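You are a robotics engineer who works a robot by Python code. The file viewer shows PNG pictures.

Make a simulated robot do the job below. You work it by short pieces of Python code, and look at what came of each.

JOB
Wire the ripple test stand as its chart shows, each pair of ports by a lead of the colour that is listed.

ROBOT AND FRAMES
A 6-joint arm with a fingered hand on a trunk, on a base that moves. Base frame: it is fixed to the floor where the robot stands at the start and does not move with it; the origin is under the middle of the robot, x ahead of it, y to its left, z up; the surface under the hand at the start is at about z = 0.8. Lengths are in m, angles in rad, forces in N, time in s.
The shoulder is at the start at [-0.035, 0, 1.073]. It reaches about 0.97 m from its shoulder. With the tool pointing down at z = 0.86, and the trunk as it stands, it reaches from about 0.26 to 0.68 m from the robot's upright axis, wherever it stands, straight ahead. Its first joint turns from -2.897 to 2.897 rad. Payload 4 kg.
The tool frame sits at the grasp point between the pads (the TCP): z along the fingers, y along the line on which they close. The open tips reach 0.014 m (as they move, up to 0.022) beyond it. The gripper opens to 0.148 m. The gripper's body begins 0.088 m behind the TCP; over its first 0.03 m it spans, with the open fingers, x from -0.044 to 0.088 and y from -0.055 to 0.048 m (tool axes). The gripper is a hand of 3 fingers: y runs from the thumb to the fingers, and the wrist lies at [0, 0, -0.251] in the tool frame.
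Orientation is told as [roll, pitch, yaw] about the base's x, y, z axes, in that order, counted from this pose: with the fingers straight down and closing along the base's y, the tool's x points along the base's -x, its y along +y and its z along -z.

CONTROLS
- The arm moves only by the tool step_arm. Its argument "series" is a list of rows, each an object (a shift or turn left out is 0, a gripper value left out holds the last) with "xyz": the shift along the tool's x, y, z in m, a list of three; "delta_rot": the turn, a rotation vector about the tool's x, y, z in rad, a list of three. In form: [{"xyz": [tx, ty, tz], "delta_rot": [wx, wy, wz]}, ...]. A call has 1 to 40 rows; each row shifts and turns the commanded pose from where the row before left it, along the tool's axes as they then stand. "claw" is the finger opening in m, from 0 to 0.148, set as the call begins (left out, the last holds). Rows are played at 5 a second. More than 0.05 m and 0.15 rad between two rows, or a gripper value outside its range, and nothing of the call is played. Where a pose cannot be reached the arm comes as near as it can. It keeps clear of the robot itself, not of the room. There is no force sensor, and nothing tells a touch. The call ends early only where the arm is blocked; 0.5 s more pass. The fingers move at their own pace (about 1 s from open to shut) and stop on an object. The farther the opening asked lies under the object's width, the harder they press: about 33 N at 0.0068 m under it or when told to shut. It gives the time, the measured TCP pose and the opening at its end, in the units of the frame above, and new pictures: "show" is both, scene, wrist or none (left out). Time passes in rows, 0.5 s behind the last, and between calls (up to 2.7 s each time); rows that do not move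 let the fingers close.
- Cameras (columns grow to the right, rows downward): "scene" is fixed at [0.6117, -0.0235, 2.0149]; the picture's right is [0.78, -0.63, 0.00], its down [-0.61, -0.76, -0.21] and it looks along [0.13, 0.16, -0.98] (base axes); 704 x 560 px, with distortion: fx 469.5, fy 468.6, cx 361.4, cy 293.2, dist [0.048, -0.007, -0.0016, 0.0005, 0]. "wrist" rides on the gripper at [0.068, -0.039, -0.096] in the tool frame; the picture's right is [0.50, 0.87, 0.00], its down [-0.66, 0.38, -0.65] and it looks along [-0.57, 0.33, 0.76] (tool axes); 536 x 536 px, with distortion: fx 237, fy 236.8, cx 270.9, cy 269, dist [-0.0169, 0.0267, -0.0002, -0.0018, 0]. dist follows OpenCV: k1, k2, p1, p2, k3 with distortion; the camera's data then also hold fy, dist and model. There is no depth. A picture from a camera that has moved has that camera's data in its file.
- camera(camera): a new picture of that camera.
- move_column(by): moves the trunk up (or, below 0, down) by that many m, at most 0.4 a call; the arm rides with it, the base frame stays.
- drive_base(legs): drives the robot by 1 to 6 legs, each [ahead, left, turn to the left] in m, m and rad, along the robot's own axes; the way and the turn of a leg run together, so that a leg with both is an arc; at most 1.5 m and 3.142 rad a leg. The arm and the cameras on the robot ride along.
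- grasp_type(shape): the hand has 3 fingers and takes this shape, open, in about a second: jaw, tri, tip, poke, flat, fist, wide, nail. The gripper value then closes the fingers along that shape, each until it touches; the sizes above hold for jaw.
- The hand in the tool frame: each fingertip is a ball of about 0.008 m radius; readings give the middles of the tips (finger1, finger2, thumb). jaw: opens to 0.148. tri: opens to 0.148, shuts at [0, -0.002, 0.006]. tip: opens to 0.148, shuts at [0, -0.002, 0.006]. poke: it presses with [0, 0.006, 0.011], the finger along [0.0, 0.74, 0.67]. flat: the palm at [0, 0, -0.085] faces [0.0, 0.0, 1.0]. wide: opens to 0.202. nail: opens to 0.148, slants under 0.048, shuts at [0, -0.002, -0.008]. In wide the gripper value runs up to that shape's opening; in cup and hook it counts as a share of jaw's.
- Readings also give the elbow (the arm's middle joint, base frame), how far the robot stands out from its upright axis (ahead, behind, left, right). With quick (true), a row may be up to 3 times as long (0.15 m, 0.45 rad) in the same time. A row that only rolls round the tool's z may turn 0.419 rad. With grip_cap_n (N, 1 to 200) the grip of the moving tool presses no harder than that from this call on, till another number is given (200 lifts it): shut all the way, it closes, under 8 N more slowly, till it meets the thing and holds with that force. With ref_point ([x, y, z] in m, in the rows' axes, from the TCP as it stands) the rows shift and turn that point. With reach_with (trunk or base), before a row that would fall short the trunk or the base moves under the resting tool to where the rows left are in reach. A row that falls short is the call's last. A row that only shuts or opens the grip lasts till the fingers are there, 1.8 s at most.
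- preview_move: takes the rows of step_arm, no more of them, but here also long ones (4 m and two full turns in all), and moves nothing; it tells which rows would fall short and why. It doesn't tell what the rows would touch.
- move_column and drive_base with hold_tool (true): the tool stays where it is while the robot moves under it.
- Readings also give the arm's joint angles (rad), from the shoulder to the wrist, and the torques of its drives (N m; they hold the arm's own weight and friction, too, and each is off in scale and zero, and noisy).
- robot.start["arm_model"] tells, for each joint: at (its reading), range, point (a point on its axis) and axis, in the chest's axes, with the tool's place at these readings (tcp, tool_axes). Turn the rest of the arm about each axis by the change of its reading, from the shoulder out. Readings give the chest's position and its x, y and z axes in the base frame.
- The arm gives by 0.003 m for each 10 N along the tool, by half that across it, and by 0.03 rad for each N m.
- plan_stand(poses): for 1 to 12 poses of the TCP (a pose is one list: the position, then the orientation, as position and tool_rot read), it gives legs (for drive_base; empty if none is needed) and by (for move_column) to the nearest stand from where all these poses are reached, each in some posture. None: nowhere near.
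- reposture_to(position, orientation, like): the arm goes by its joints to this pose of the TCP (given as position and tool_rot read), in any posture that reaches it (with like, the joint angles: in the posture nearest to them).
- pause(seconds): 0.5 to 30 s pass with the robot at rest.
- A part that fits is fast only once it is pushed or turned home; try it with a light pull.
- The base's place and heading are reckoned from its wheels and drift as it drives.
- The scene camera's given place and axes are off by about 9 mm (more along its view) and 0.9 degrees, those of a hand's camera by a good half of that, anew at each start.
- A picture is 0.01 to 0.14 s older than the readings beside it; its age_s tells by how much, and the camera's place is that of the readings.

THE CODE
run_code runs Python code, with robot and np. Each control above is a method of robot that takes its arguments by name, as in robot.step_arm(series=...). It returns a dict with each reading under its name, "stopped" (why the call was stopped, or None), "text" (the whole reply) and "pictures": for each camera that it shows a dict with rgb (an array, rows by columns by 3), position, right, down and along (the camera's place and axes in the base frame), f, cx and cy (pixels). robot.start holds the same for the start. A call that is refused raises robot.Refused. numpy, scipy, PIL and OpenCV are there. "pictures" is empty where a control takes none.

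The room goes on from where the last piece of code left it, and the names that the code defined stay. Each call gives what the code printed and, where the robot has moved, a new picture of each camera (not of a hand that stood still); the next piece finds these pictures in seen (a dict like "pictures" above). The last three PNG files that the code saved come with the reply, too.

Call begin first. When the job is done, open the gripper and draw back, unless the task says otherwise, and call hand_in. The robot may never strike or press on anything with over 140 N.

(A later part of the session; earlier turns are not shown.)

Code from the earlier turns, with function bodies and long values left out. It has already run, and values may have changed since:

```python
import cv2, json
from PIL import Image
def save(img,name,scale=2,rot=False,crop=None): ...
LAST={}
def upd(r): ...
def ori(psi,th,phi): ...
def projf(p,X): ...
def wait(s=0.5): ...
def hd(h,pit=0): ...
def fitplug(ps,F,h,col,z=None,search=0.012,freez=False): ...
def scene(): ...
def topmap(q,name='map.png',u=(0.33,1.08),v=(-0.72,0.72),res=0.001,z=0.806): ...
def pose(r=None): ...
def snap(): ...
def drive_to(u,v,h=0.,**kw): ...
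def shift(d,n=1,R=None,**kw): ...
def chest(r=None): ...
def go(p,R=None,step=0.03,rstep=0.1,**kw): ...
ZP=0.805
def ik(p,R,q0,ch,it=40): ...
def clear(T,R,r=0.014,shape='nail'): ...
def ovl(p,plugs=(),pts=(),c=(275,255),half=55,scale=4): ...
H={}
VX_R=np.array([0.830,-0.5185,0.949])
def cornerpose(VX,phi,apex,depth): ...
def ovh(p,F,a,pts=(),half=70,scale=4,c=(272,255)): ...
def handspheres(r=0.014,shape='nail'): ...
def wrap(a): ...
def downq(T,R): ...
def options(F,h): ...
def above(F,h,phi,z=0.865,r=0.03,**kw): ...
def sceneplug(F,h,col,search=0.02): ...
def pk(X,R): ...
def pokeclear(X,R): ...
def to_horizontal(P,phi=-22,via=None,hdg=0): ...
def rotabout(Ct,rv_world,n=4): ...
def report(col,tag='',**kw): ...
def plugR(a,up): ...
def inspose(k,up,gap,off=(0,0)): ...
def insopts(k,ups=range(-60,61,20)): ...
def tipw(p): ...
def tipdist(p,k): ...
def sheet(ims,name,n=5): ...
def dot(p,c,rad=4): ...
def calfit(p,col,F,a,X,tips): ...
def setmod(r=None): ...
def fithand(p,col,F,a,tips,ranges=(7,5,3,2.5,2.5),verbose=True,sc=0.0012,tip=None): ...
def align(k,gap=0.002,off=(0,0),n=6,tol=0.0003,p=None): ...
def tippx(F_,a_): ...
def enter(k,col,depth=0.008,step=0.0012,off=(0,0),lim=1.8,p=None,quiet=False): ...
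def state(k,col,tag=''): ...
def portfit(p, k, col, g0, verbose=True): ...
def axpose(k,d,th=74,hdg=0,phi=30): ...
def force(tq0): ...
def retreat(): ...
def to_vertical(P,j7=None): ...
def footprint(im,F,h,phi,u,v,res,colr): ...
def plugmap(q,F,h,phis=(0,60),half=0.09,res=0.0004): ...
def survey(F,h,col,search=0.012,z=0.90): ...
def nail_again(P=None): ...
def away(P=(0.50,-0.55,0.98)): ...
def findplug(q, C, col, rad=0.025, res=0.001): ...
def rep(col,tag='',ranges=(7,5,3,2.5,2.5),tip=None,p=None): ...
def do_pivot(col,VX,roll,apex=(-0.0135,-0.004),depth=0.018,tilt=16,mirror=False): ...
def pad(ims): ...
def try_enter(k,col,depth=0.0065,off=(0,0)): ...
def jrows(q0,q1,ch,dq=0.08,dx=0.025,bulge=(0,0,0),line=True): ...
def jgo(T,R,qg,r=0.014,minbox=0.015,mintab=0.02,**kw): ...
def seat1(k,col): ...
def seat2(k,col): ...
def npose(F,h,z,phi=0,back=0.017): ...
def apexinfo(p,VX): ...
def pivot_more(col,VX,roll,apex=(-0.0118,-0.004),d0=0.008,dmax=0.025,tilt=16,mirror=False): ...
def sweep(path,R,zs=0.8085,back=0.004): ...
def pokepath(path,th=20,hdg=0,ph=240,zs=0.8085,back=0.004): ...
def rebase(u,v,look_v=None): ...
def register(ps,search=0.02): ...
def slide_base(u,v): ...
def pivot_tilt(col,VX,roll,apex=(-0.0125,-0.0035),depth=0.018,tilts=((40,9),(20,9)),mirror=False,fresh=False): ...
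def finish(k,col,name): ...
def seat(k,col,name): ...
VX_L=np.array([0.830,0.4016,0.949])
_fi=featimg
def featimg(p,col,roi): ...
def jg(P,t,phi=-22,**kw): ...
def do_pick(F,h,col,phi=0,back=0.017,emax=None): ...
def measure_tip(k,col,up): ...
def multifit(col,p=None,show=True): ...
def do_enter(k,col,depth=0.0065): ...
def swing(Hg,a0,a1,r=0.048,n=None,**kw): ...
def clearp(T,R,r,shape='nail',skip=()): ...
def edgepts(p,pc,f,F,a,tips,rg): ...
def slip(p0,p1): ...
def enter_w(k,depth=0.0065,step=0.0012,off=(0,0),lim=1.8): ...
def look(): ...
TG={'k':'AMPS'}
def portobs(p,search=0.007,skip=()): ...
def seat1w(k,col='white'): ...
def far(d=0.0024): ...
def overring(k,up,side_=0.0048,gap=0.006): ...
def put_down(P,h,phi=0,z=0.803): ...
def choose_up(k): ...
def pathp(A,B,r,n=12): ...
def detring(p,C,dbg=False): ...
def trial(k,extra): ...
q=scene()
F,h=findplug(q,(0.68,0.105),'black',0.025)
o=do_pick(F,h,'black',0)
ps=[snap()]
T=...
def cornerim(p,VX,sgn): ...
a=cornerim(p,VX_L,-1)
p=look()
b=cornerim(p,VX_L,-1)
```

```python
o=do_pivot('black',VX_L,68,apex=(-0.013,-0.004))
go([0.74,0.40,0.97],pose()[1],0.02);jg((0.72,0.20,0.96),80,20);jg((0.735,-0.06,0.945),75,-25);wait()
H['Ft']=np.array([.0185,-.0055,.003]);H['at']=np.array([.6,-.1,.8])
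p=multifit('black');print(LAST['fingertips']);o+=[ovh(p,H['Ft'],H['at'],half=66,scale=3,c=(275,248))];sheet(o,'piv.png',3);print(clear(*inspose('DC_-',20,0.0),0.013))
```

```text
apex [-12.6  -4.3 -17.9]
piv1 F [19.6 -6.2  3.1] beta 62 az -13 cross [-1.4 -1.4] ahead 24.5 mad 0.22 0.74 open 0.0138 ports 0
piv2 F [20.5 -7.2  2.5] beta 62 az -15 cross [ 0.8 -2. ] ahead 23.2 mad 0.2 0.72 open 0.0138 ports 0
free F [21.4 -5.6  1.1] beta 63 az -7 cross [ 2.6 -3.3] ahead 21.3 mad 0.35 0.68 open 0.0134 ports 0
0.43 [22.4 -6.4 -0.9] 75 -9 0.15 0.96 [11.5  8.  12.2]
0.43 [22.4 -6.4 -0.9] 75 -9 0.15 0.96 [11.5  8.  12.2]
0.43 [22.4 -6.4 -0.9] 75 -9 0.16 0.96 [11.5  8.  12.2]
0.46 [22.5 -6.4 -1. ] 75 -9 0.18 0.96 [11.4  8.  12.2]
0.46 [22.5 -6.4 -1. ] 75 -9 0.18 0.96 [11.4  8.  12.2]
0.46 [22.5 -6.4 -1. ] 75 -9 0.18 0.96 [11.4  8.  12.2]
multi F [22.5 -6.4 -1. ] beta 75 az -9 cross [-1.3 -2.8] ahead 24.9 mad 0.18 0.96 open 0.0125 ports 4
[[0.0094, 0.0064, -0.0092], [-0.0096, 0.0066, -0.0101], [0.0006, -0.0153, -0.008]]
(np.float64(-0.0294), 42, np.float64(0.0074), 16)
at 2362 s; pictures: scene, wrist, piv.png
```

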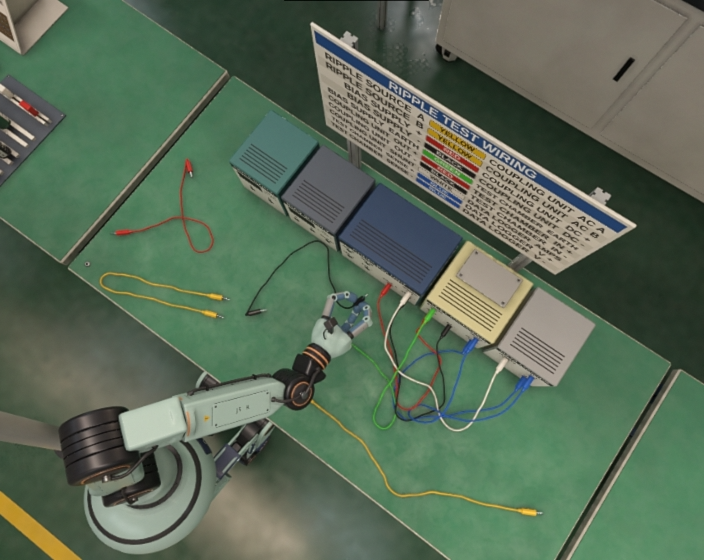

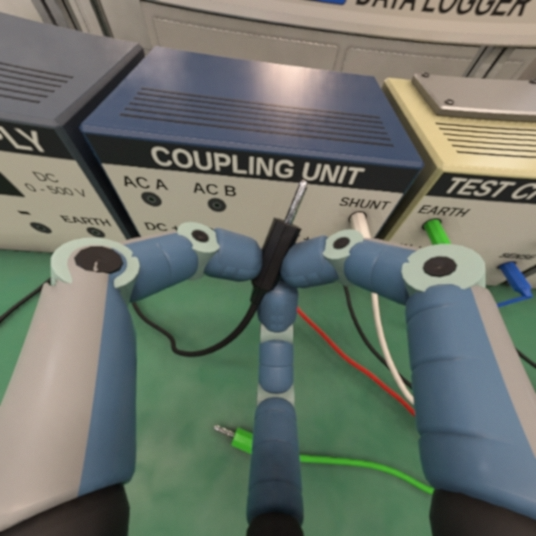

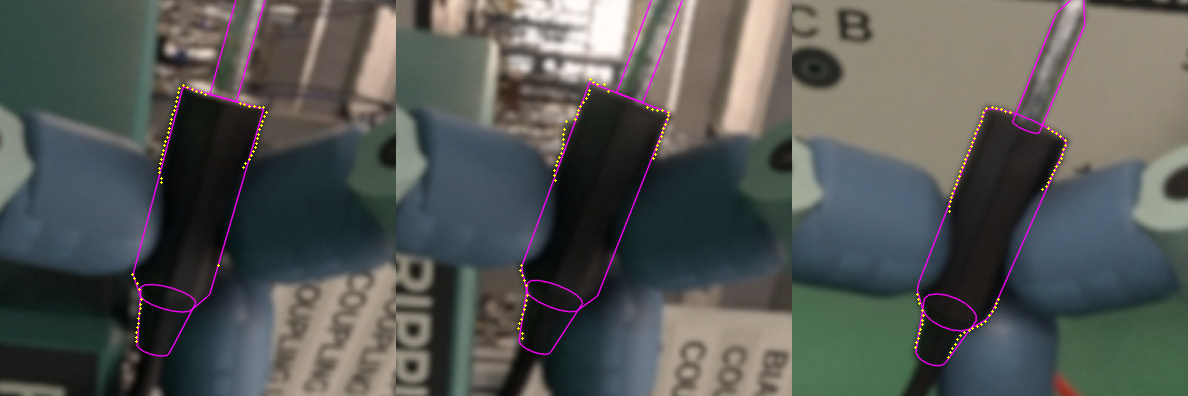

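```python
jg((0.70,0.15,0.97),80,-10);to_vertical([0.66,0.27,0.94]);put_down((0.68,0.31),70,z=0.808)
p=look();F,h,e=fitplug(p,np.array([0.68,0.31,ZP]),70,'black',search=0.02);print(F,h,e)
def featimg(p,col,roi):
    if col!='black': return _fi(p,col,roi)
    im=p['rgb'].astype(float);q=im[roi];g=q[(q[:,1]>1.25*q[:,0])&(q[:,1]>1.1*q[:,2])];gb=np.median(g[:,1]) if len(g)>10 else 110
    lum=np.clip((0.85*gb-im[...,1])/(0.85*gb-0.4*gb),0,1);ch_=np.clip(1-(im[...,1]-im[...,0])/(0.33*np.maximum(im[...,1],25)),0,1)
    dk=np.clip((0.55*gb-im[...,1])/(0.25*gb),0,1)
    return np.where(im[...,1]<1.0*gb,np.maximum(ch_,dk) if p['f']<300 else lum,0)
F2,h2,e2=fitplug(p,F,h,'black',search=0);print(F2,h2,e2,(F2-F)@hd(h))
sheet([ovl(p,[(F,hd(h))],c=projf(p,F-0.012*hd(h))[0],scale=4),ovl(p,[(F2,hd(h2))],c=projf(p,F-0.012*hd(h))[0],scale=4)],'o.png',2)
```

```text
[0.6621 0.3184 0.805 ] 95.36487886105779 0.1891374912448131
[0.6621 0.3189 0.805 ] 95.23608297112955 0.14949832588161593 0.00044165385326921594
at 2379 s; pictures: scene, wrist, o.png
```

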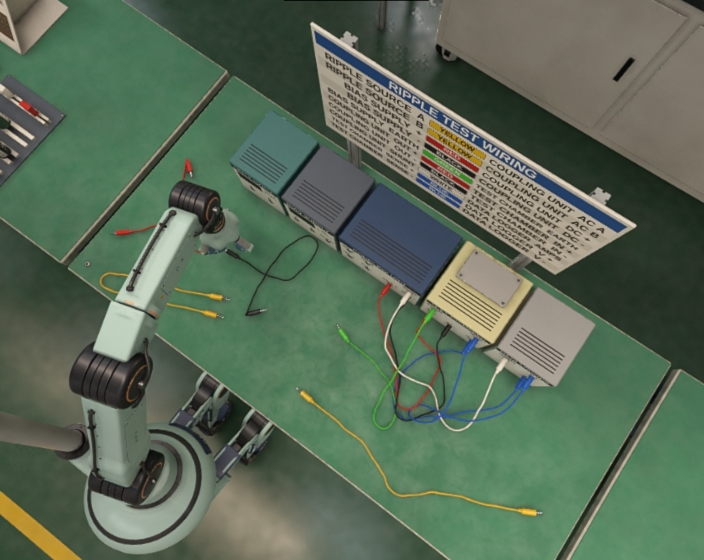

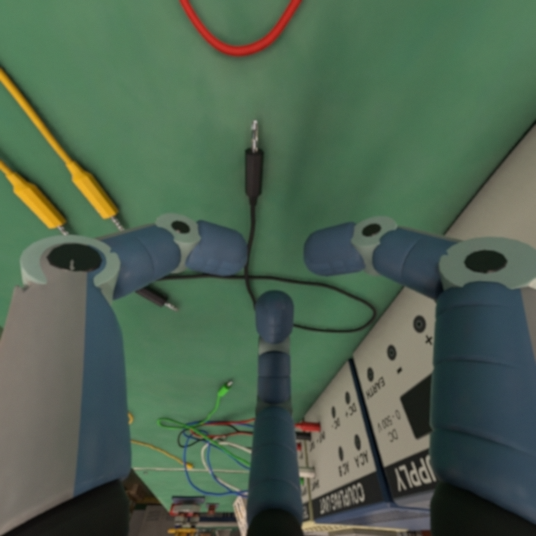

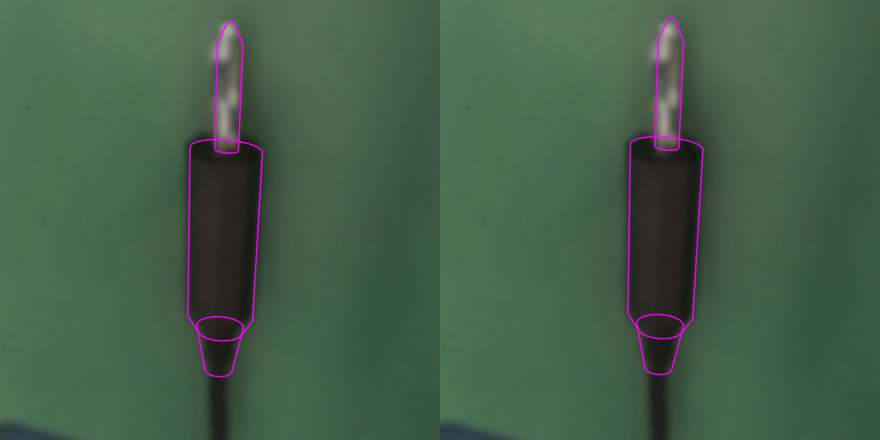

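```python
o=do_pick(F2,h2,'black',0,back=0.016);shift([0,0,0.03],3);p=rep('black','held');o.append(ovh(p,H['Ft'],H['at'],half=55,scale=3,c=(275,258)))
to_horizontal([0.72,0.38,0.98],phi=68,via=[0.66,0.31,0.95])
o+=[cv2.resize(x,(330,330)) for x in do_pivot('black',VX_L,68,apex=(-0.0128,-0.004))];sheet(o,'piv.png',6)
```

```text
plug [0.6621 0.32   0.805 ] 93.7 res 0.199 moved [-0.      0.0011] ports 4 clear 0.1149
down [-0.0003 -0.0007  0.0008] [ 0.0167 -0.0036 -0.0057]
held 0.0161 [[0.0112, 0.0058, -0.009], [-0.0138, 0.0081, -0.0092], [-0.0002, -0.0172, -0.0073]]
held F [ 17.8  -4.3 -10.3] beta 99 az -1 cross [23.9 -4.4] ahead -6.1 mad 0.17 0.84 open 0.0158 ports 4
apex [-11.9  -4.1 -17.3]
piv1 F [16.9 -6.9  1.8] beta 65 az -13 cross [-4.8 -2. ] ahead 24.5 mad 0.16 0.78 open 0.0143 ports 0
piv2 F [18.2 -6.7  3.4] beta 61 az -14 cross [-2.4 -1.5] ahead 24.4 mad 0.16 0.7 open 0.0118 ports 0
free F [18.4 -5.1  2.3] beta 62 az -11 cross [-1.7 -1.3] ahead 23.1 mad 0.29 0.69 open 0.0109 ports 0
at 2406 s; pictures: scene, wrist, piv.png
```

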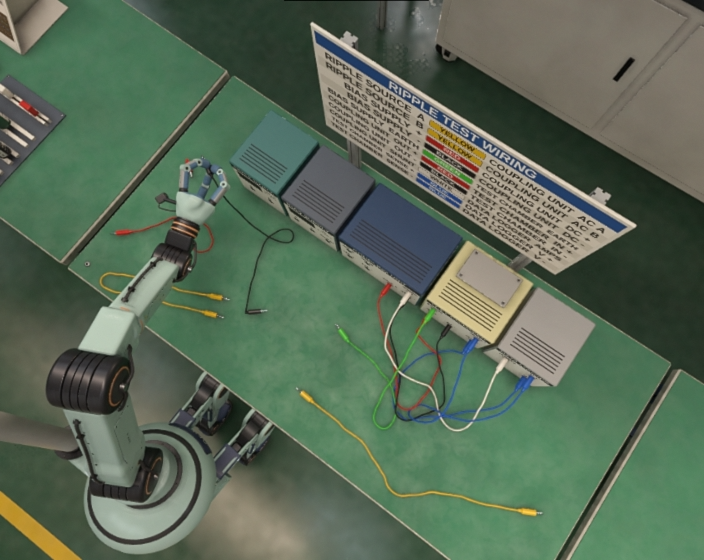

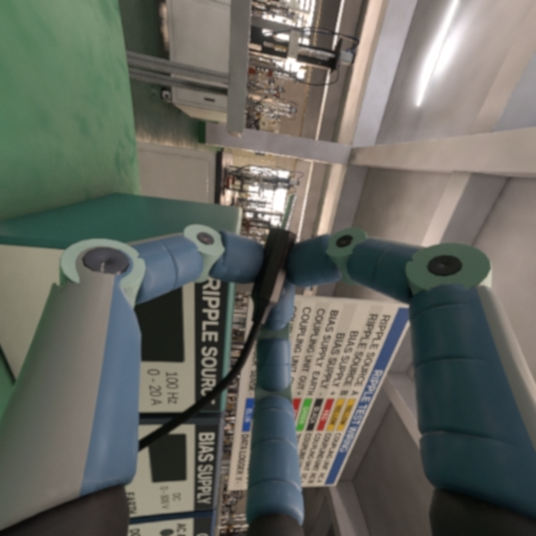

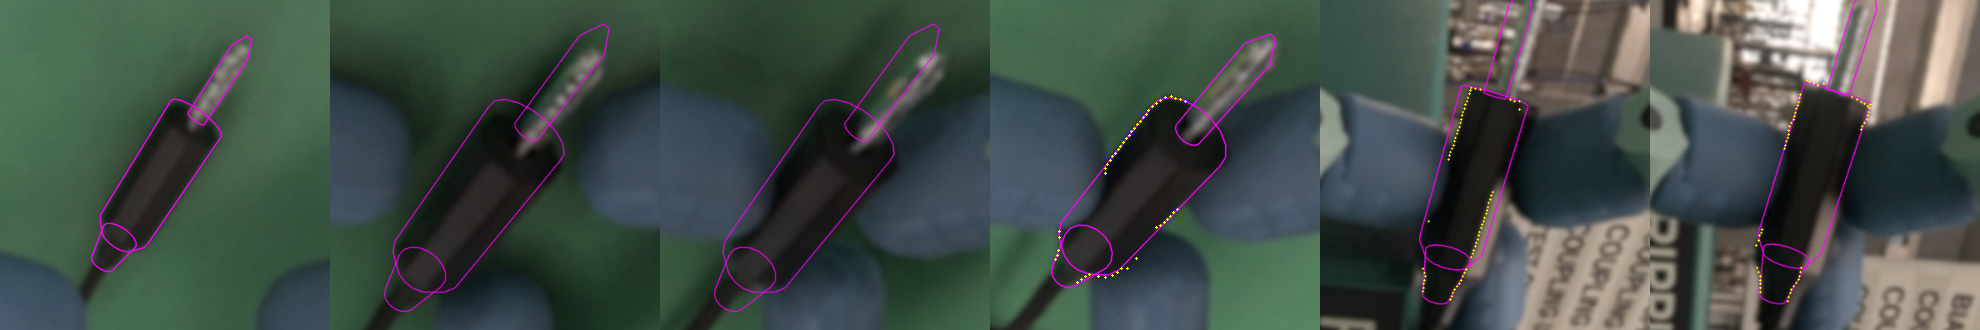

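```python
go([0.76,0.40,0.96],pose()[1],0.02);jg((0.755,0.335,0.895),72,0);wait()
H['Ft']=np.array([.017,-.0055,.003]);H['at']=np.array([.6,-.1,.8])
p=multifit('black');print(LAST['fingertips']);sheet([ovh(p,H['Ft'],H['at'],half=80,scale=5,c=(275,245))],'piv.png',1);print(clear(*inspose('DC_-',20,0.0),0.013))
```

```text
0.28 [18.1 -6.9 -0.2] 46 -13 0.17 0.92 [11.4 13.1 11.3]
0.28 [18.1 -6.9 -0.2] 46 -13 0.17 0.92 [11.4 13.1 11.3]
0.28 [18.1 -6.9 -0.2] 46 -13 0.17 0.92 [11.4 13.1 11.3]
0.28 [18.1 -6.9 -0.2] 46 -13 0.17 0.92 [11.4 13.1 11.3]
0.28 [18.1 -6.9 -0.2] 46 -13 0.17 0.92 [11.4 13.1 11.3]
0.28 [18.1 -6.9 -0.2] 46 -13 0.17 0.92 [11.4 13.1 11.3]
multi F [18.1 -6.9 -0.3] beta 46 az -13 cross [ 9.8 -5. ] ahead 11.9 mad 0.16 0.92 open 0.0103 ports 1
[[0.0109, 0.0064, -0.009], [-0.0076, 0.0039, -0.0098], [0.0009, -0.0138, -0.0093]]
(np.float64(0.0123), 2, np.float64(0.0146), 14)
at 2411 s; pictures: scene, wrist, piv.png
```

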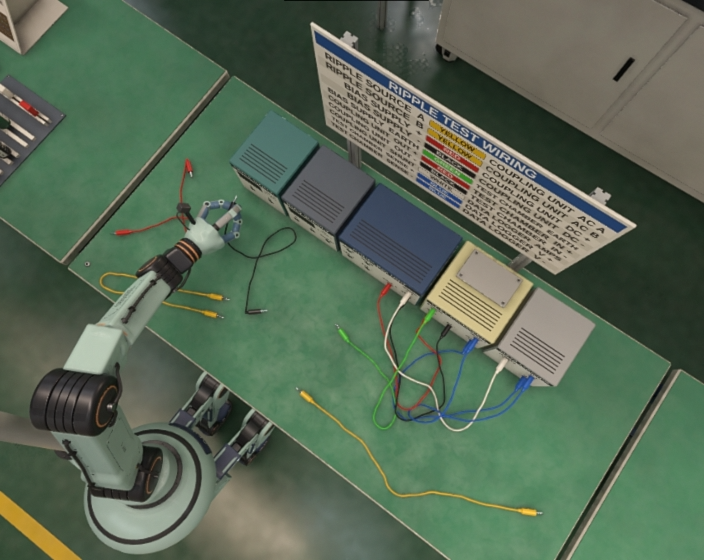

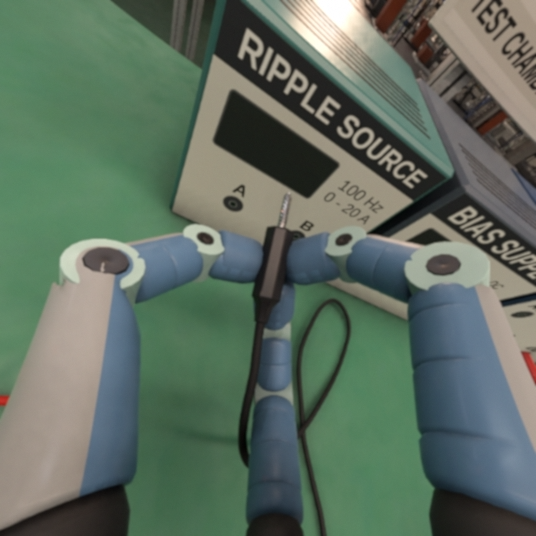

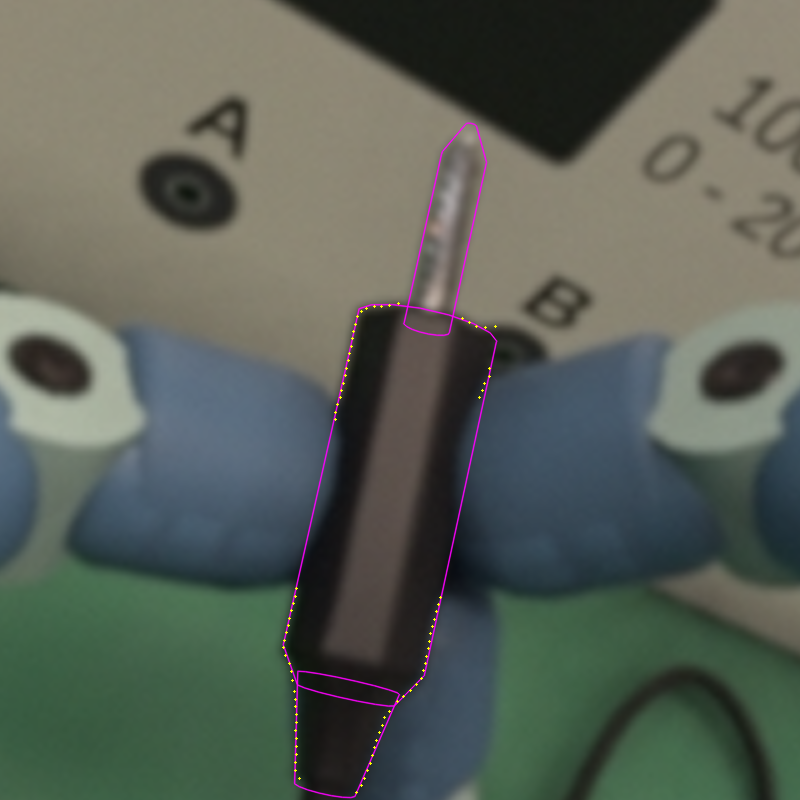

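```python
jg((0.73,0.25,0.95),78,15);jg((0.73,0.02,0.94),78,30);k='DC_-';TG['k']=k
ims=do_enter(k,'black');sheet(ims,'ina.png',6);print(H['depth'],clear(*pose(),0.011))
```

```text
up 15 [ 1.51 -0.33 -0.26] tab 0.0171 plugs 0.0303 | ax (0.0169, 'OUT+', 10)
near F [16.5 -6.7  1.2] beta 34 az -10 cross [10.2 -5.6] ahead 11.7 mad 0.34 0.88 open 0.0099 ports 2
glint-model [ 2.  -1.2] strength 12.0 True
tip F [16.  -6.8  2. ] beta 33 az -15 cross [ 9.4 -5. ] ahead 12.6 mad 0.38 0.94 open 0.0101 ports 3
aligned 3 [-1.3 -0.2  0.2] ang [ 2.3 -1.9] ports ['AC_B', 'DC_+', 'DC_-']
resisted at [ 7.2  0.  -0.5] steps 8
0.007194496546995444 (np.float64(0.0103), 2, np.float64(0.0158), 8)
at 2429 s; pictures: scene, wrist, ina.png
```

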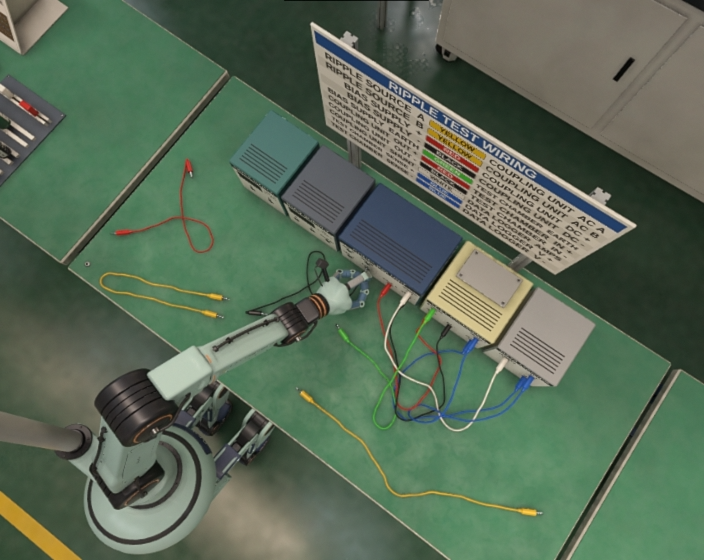

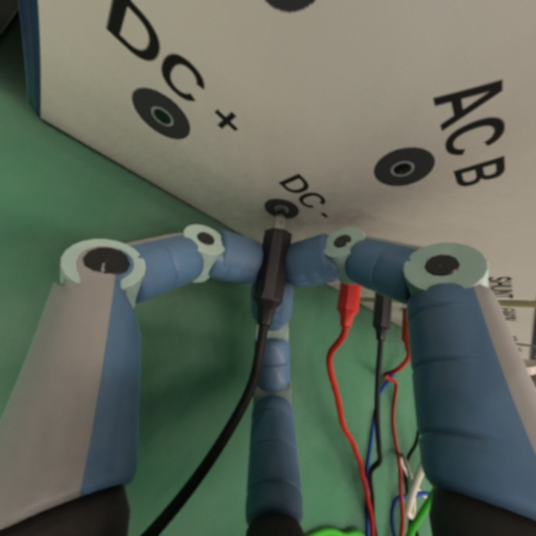

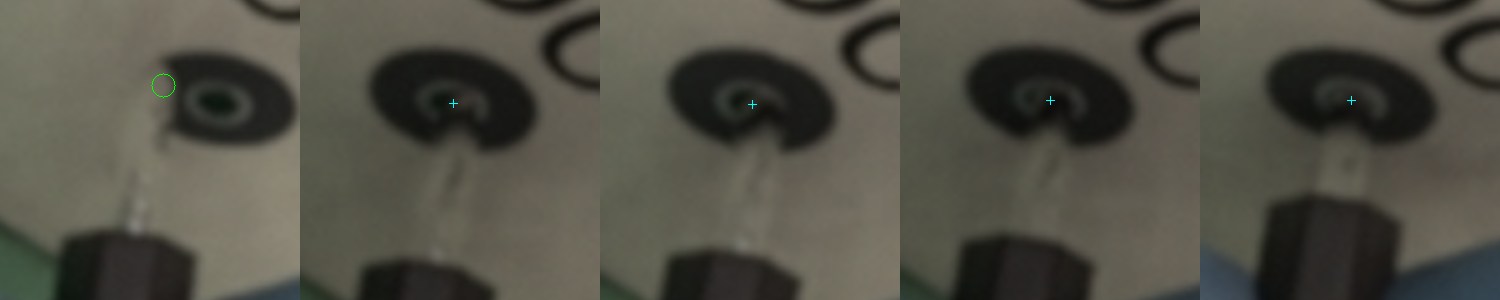

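```python
TG['k']=None;seat(k,'black','in')
to_vertical([0.58,-0.16,0.98]);q=scene()
topmap(q,'map.png',u=(0.38,0.87),v=(-0.3,0.55),res=0.0006)
```

```text
gap,clr [(12.3, 8.5), (10.6, 6.5), (8.3, 4.4), (7.2, 2.5), (6.4, 1.2)]
DC_- gap 5.8 lean [2.5 1.6] n 124 / 130 mad 0.17 ports 2
push (moved,F) [(1.0, 3), (1.4, 10), (2.1, 11), (2.7, 16), (6.6, 12), (7.6, 15), (8.4, 16), (8.4, 22)] g0 5.8 clr 0.0055
pull 6.1 [-2.6  0.7 -0.9]
at 2457 s; pictures: scene, wrist, inb.png, map.png
```

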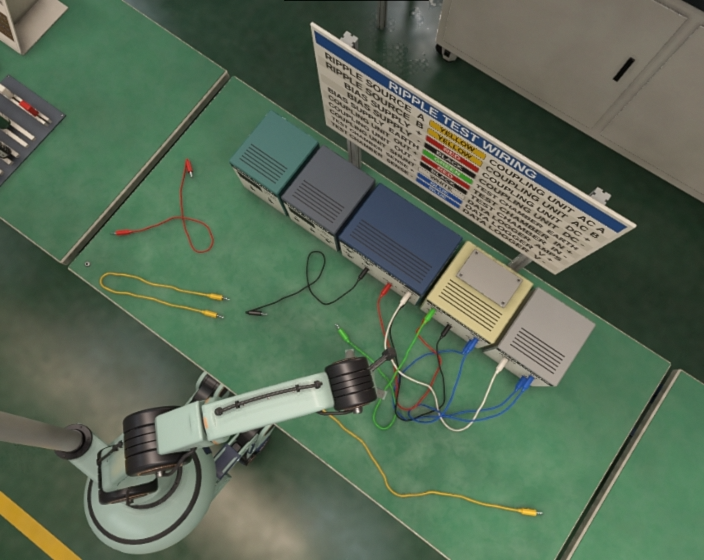

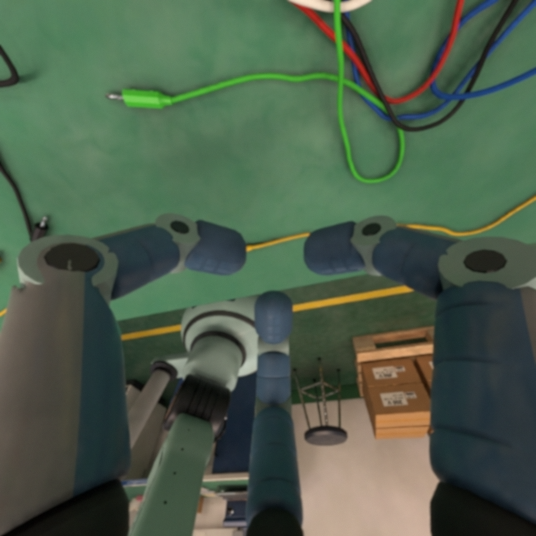

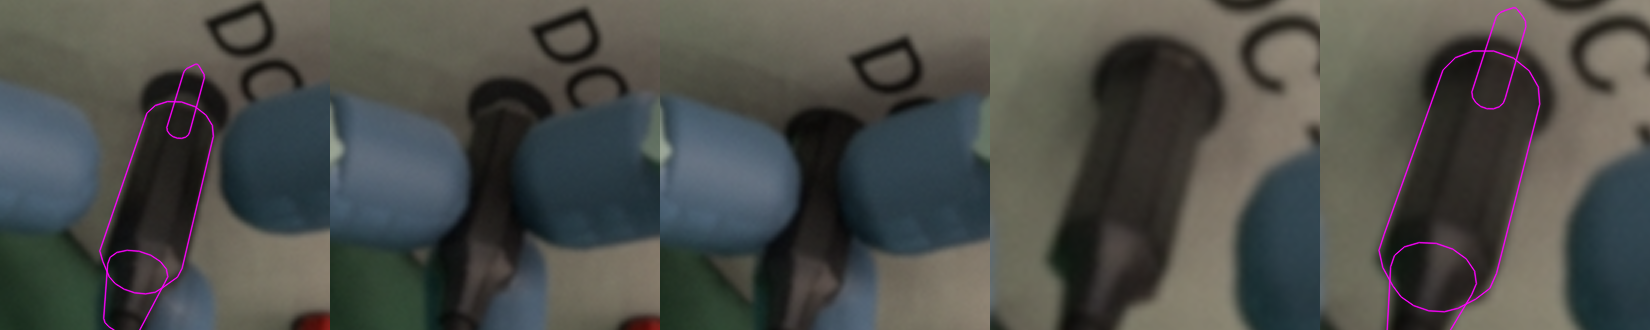

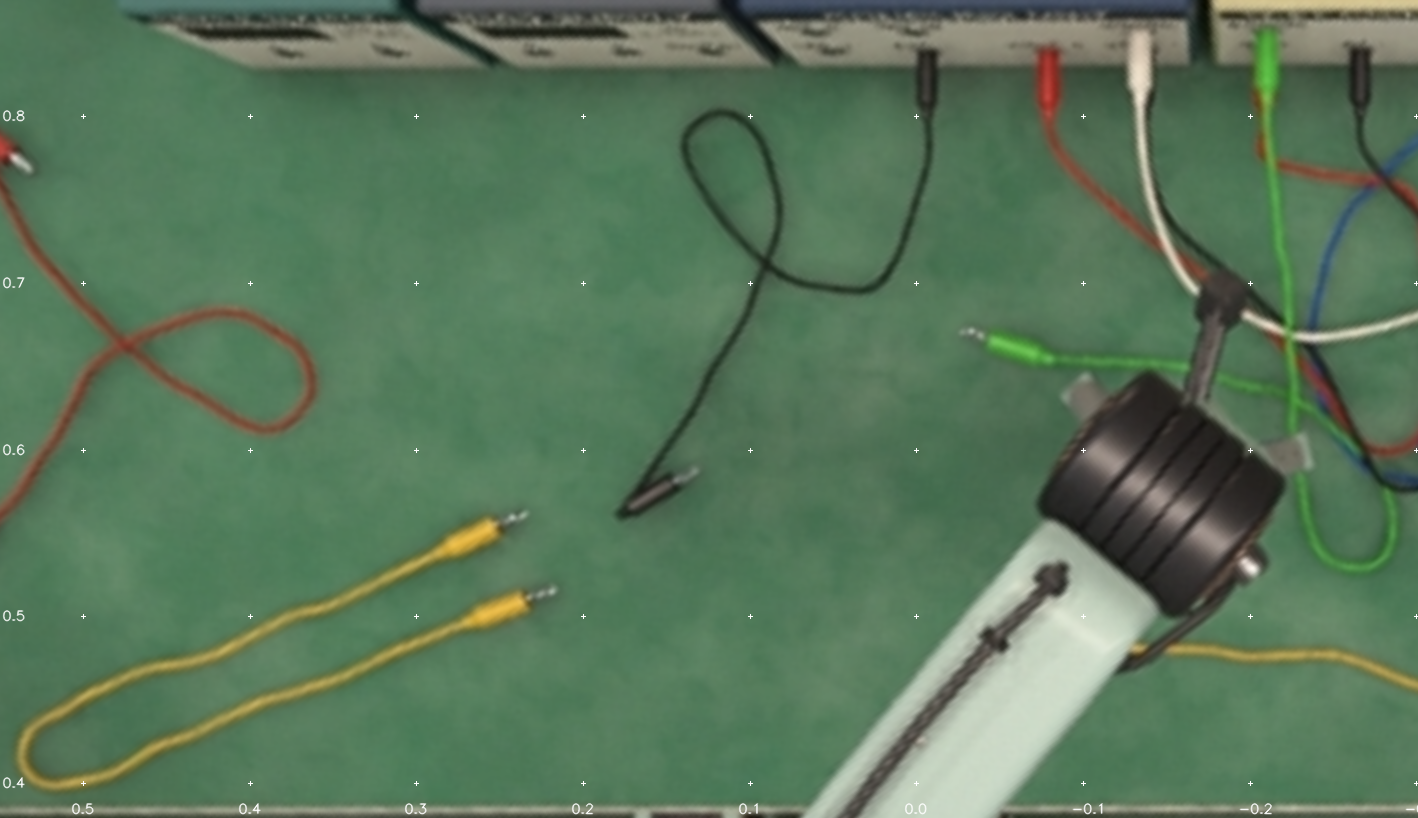

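```python
R_=ori(0,22,190);print(pokeclear([0.775,0.113,0.809],R_),clearp(pk([0.775,0.113,0.809],R_),R_,0,'poke'))
kw=dict(th=12,hdg=0,ph=190)
pokepath([(0.600,0.137),(0.575,0.130),(0.55,0.131),(0.53,0.142),(0.517,0.16),(0.514,0.18)],back=0.004,**kw)
pokepath([(0.772,0.113),(0.745,0.17),(0.72,0.235)],th=22,hdg=0,ph=190,back=0.025)
T,R=pose();go([0.66,0.15,0.97],R,0.03);go([0.52,-0.12,0.97],R,0.03)
topmap(scene(),'map.png',u=(0.38,0.87),v=(-0.3,0.55),res=0.0006)
```

```text
(np.float64(0.0179), np.float64(0.0204)) (0.076, 'DC_-', 16)
at 2494 s; pictures: scene, wrist, map.png
```

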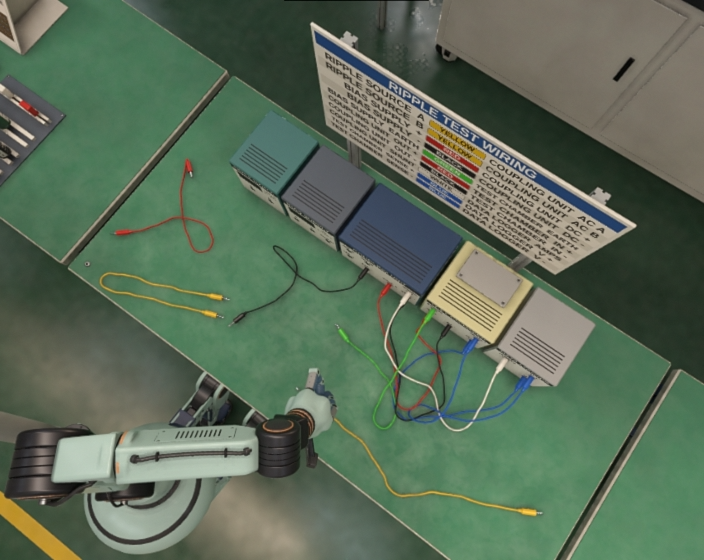

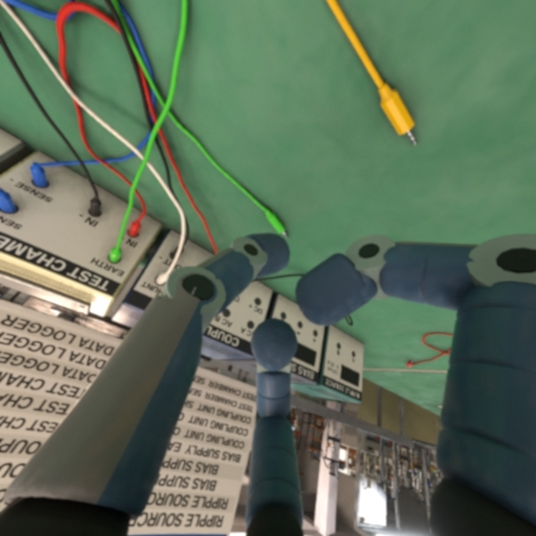

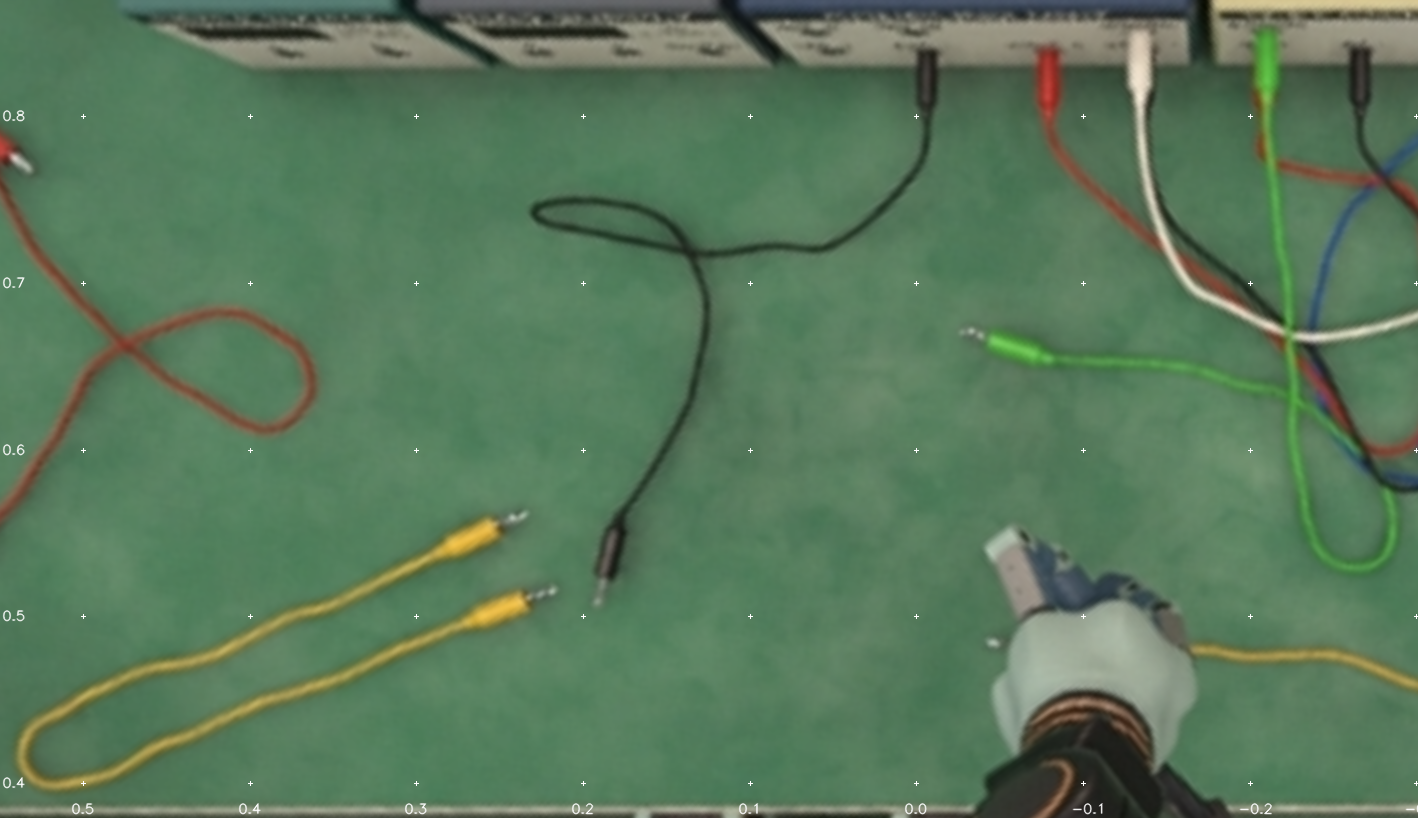

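```python
go([0.55,0.05,0.97],pose()[1],0.03);nail_again();rebase(0.129,-0.25,-0.03)
above(np.array([0.56,-0.25,ZP]),90,0,z=0.97);q=scene();F,h=findplug(q,(0.662,-0.06),'green',0.025);options(F,h)
o=do_pick(F,h,'green',0,emax=0.3);shift([0,0,0.03],3);p=rep('green','held');o.append(ovh(p,H['Ft'],H['at'],half=55,scale=3,c=(275,258)))
to_horizontal([0.70,-0.40,1.03],phi=-22,via=[0.60,-0.15,1.0]);jg((0.72,-0.47,1.0),90);p=rep('green','held')
o+=[cv2.resize(x,(330,330)) for x in do_pivot('green',VX_R,-22,apex=(-0.0128,-0.004))];sheet(o,'piv.png',6)
print(clear(*inspose('BS_E',20,0.0),0.013))
```

```text
goto err [0.0022 0.0019 0.0009] 0.005
drive None [ 0.136 -0.239 -0.011]
reg [5, 6] [-0.0061  0.0009  0.0045] cost 4.6
found [ 0.6647 -0.0469  0.805 ] 75 0.11
0 clear 0.1163 4 J7 0.65 J4 1.27 err 0.0
60 clear 0.1102 10 J7 -0.39 J4 1.3 err 0.0
180 clear 0.1102 16 J7 -2.48 J4 1.3 err 0.0
240 clear 0.0642 42 J7 2.75 J4 1.27 err 0.0
plug [ 0.6661 -0.0448  0.805 ] 72.7 res 0.073 moved [0.0014 0.0022] ports 0 clear 0.1141
down [ 0.0002 -0.0008  0.0006] [ 0.0177 -0.0044 -0.0059]
held 0.0166 [[0.0119, 0.0069, -0.0085], [-0.0135, 0.0072, -0.0092], [0.0002, -0.0164, -0.0081]]
held F [19.7 -5.2 -7.4] beta 90 az -4 cross [16.2 -5. ] ahead 3.6 mad 0.29 1.0 open 0.0166 ports 0
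held F [19.6 -5.4 -6.9] beta 91 az -4 cross [14.2 -5. ] ahead 5.4 mad 0.22 1.0 open 0.0166 ports 0
apex [-13.4  -3.3 -17.4]
piv1 F [16.9 -5.2  1.2] beta 49 az -8 cross [ 5.7 -3.5] ahead 14.9 mad 0.18 1.0 open 0.0156 ports 0
piv2 F [16.8 -6.5  1.8] beta 47 az -15 cross [ 6.  -3.5] ahead 15.2 mad 0.14 1.0 open 0.0149 ports 0
free F [16.3 -6.4  2.1] beta 47 az -16 cross [ 5.4 -3.4] ahead 15.5 mad 0.16 1.0 open 0.0149 ports 0
(np.float64(0.0134), 2, np.float64(0.0158), 14)
at 2550 s; pictures: scene, wrist, piv.png
```

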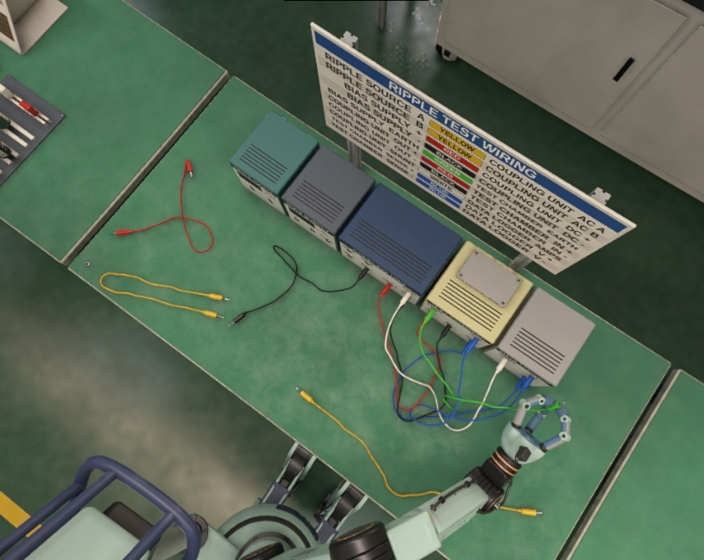

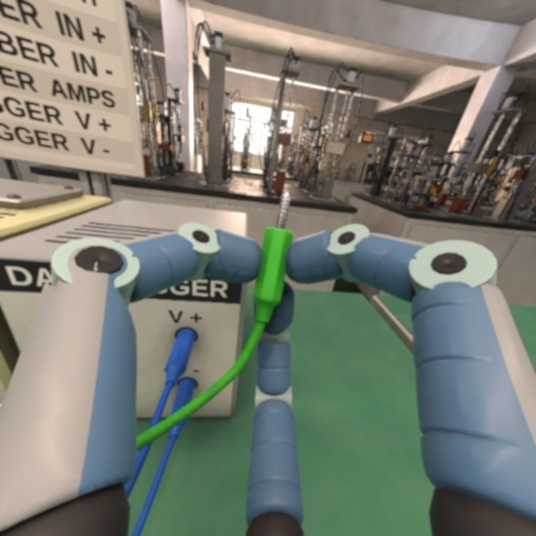

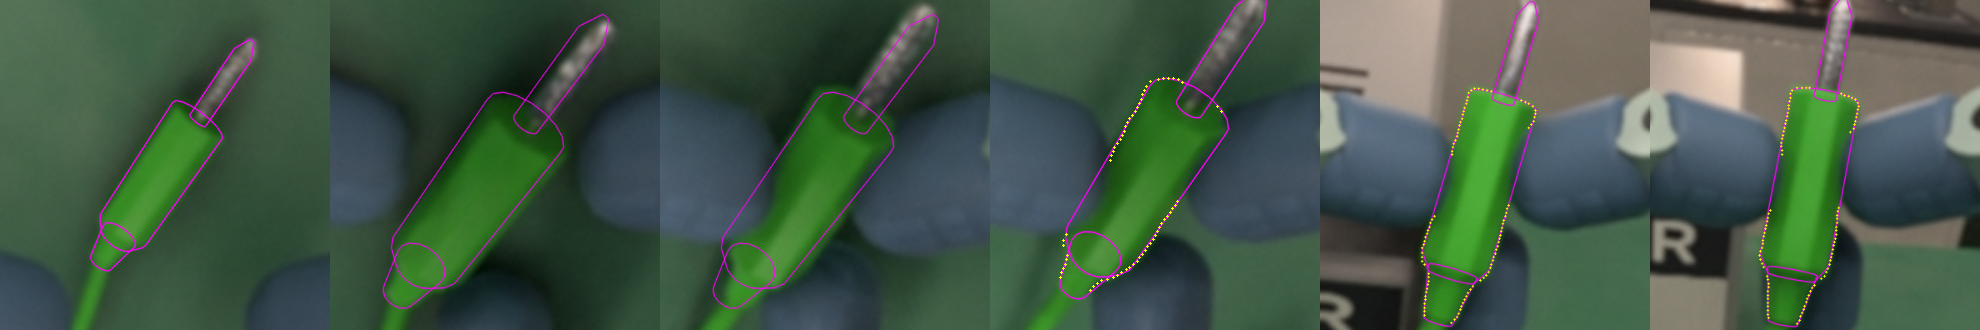

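```python
go([0.72,-0.50,1.03],pose()[1],0.02);jg((0.70,-0.28,1.06),85,-10)
drive_to(0.129,-0.05);a=scene()['rgb'][230:480,250:580].copy();print(LAST['opening'])
drive_to(0.129,0.15);T,R=pose();print(T)
jg((0.70,0.10,0.98),76,-22);wait();ps=[snap()];jg((0.70,0.17,0.95),76,20);wait();ps.append(snap());register(ps,0.014);p=rep('green','held')
b=scene()['rgb'][230:480,250:580];save(np.hstack([a,b]),'s.png',3)
```

```text
drive None [ 0.129 -0.051 -0.01 ]
0.0149
drive None [ 0.129  0.15  -0.003]
[0.691  0.113  1.0587]
reg [3, 4] [-0.0012 -0.0006  0.0011] cost 4.2
held F [15.9 -5.9  2.4] beta 45 az -16 cross [ 5.4 -2.9] ahead 15.5 mad 0.21 1.0 open 0.014 ports 4
at 2566 s; pictures: scene, wrist, s.png
```

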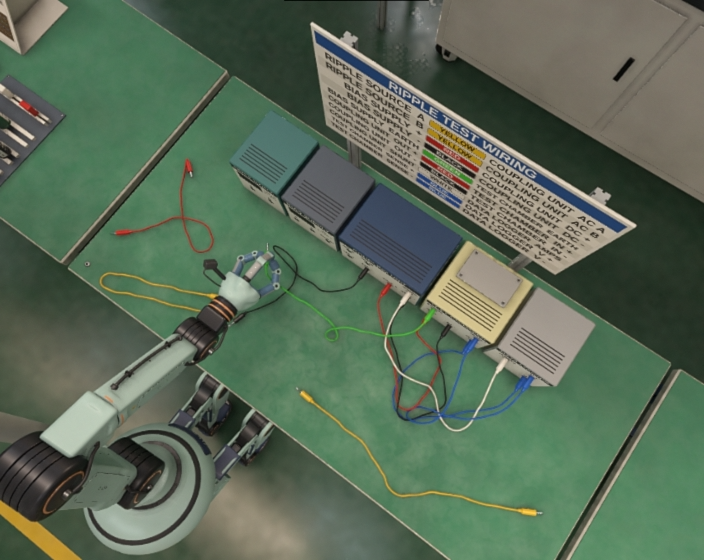

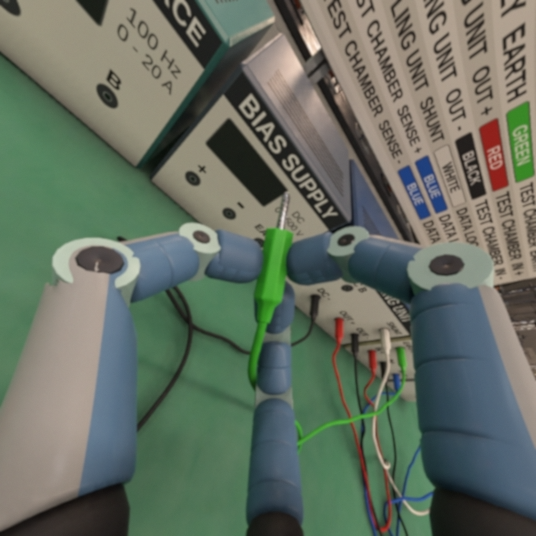

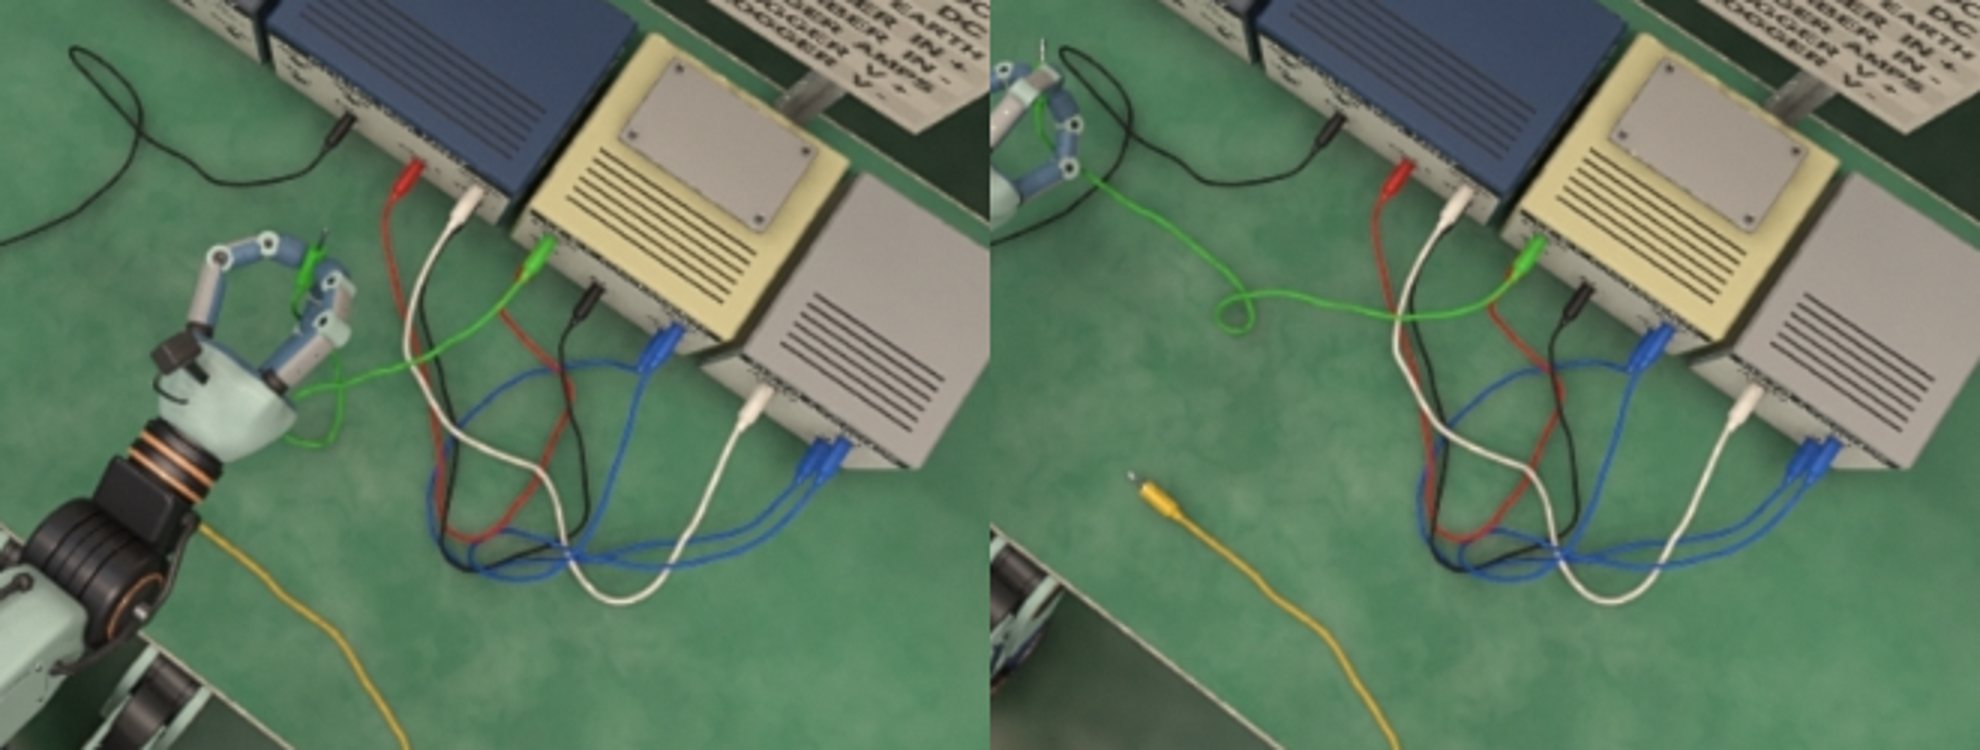

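```python
k='BS_E';TG['k']=k
ims=do_enter(k,'green');sheet(ims,'ina.png',6);print(H['depth'])
if H['depth']>0.0045:
    TG['k']=None;seat(k,'green','in')
```

```text
up 15 [ 1.55 -0.61 -0.17] tab 0.0186 plugs 0.085 | ax (0.0648, 'DC_-', 10)
near F [16.  -5.8  2.4] beta 44 az -16 cross [ 6. -3.] ahead 15.1 mad 0.2 1.0 open 0.014 ports 5
glint-model [-0.4  1.9] strength 24.6 True
tip F [15.1 -5.3  3.5] beta 41 az -15 cross [ 5.2 -2.7] ahead 15.8 mad 0.16 1.0 open 0.014 ports 3
aligned 2 [-2.   0.  -0.2] ang [-2.5 -2.1] ports ['BS_-', 'BS_E', 'AC_A']
resisted at [6.1 0.1 0.4] steps 6
0.00609947563276847
gap,clr [(12.3, 9.0), (11.0, 7.4), (8.7, 4.7), (6.6, 2.4)]
BS_E gap 6.7 lean [0.9 0.4] n 127 / 127 mad 0.36 ports 2
push (moved,F) [(0.9, 9), (1.5, 15), (2.3, 14), (3.5, 18), (4.7, 18), (8.7, 14), (9.0, 19)] g0 6.7 clr 0.006
pull 7.0 [-2.9 -0.4  0.4]
at 2597 s; pictures: scene, wrist, ina.png, inb.png
```

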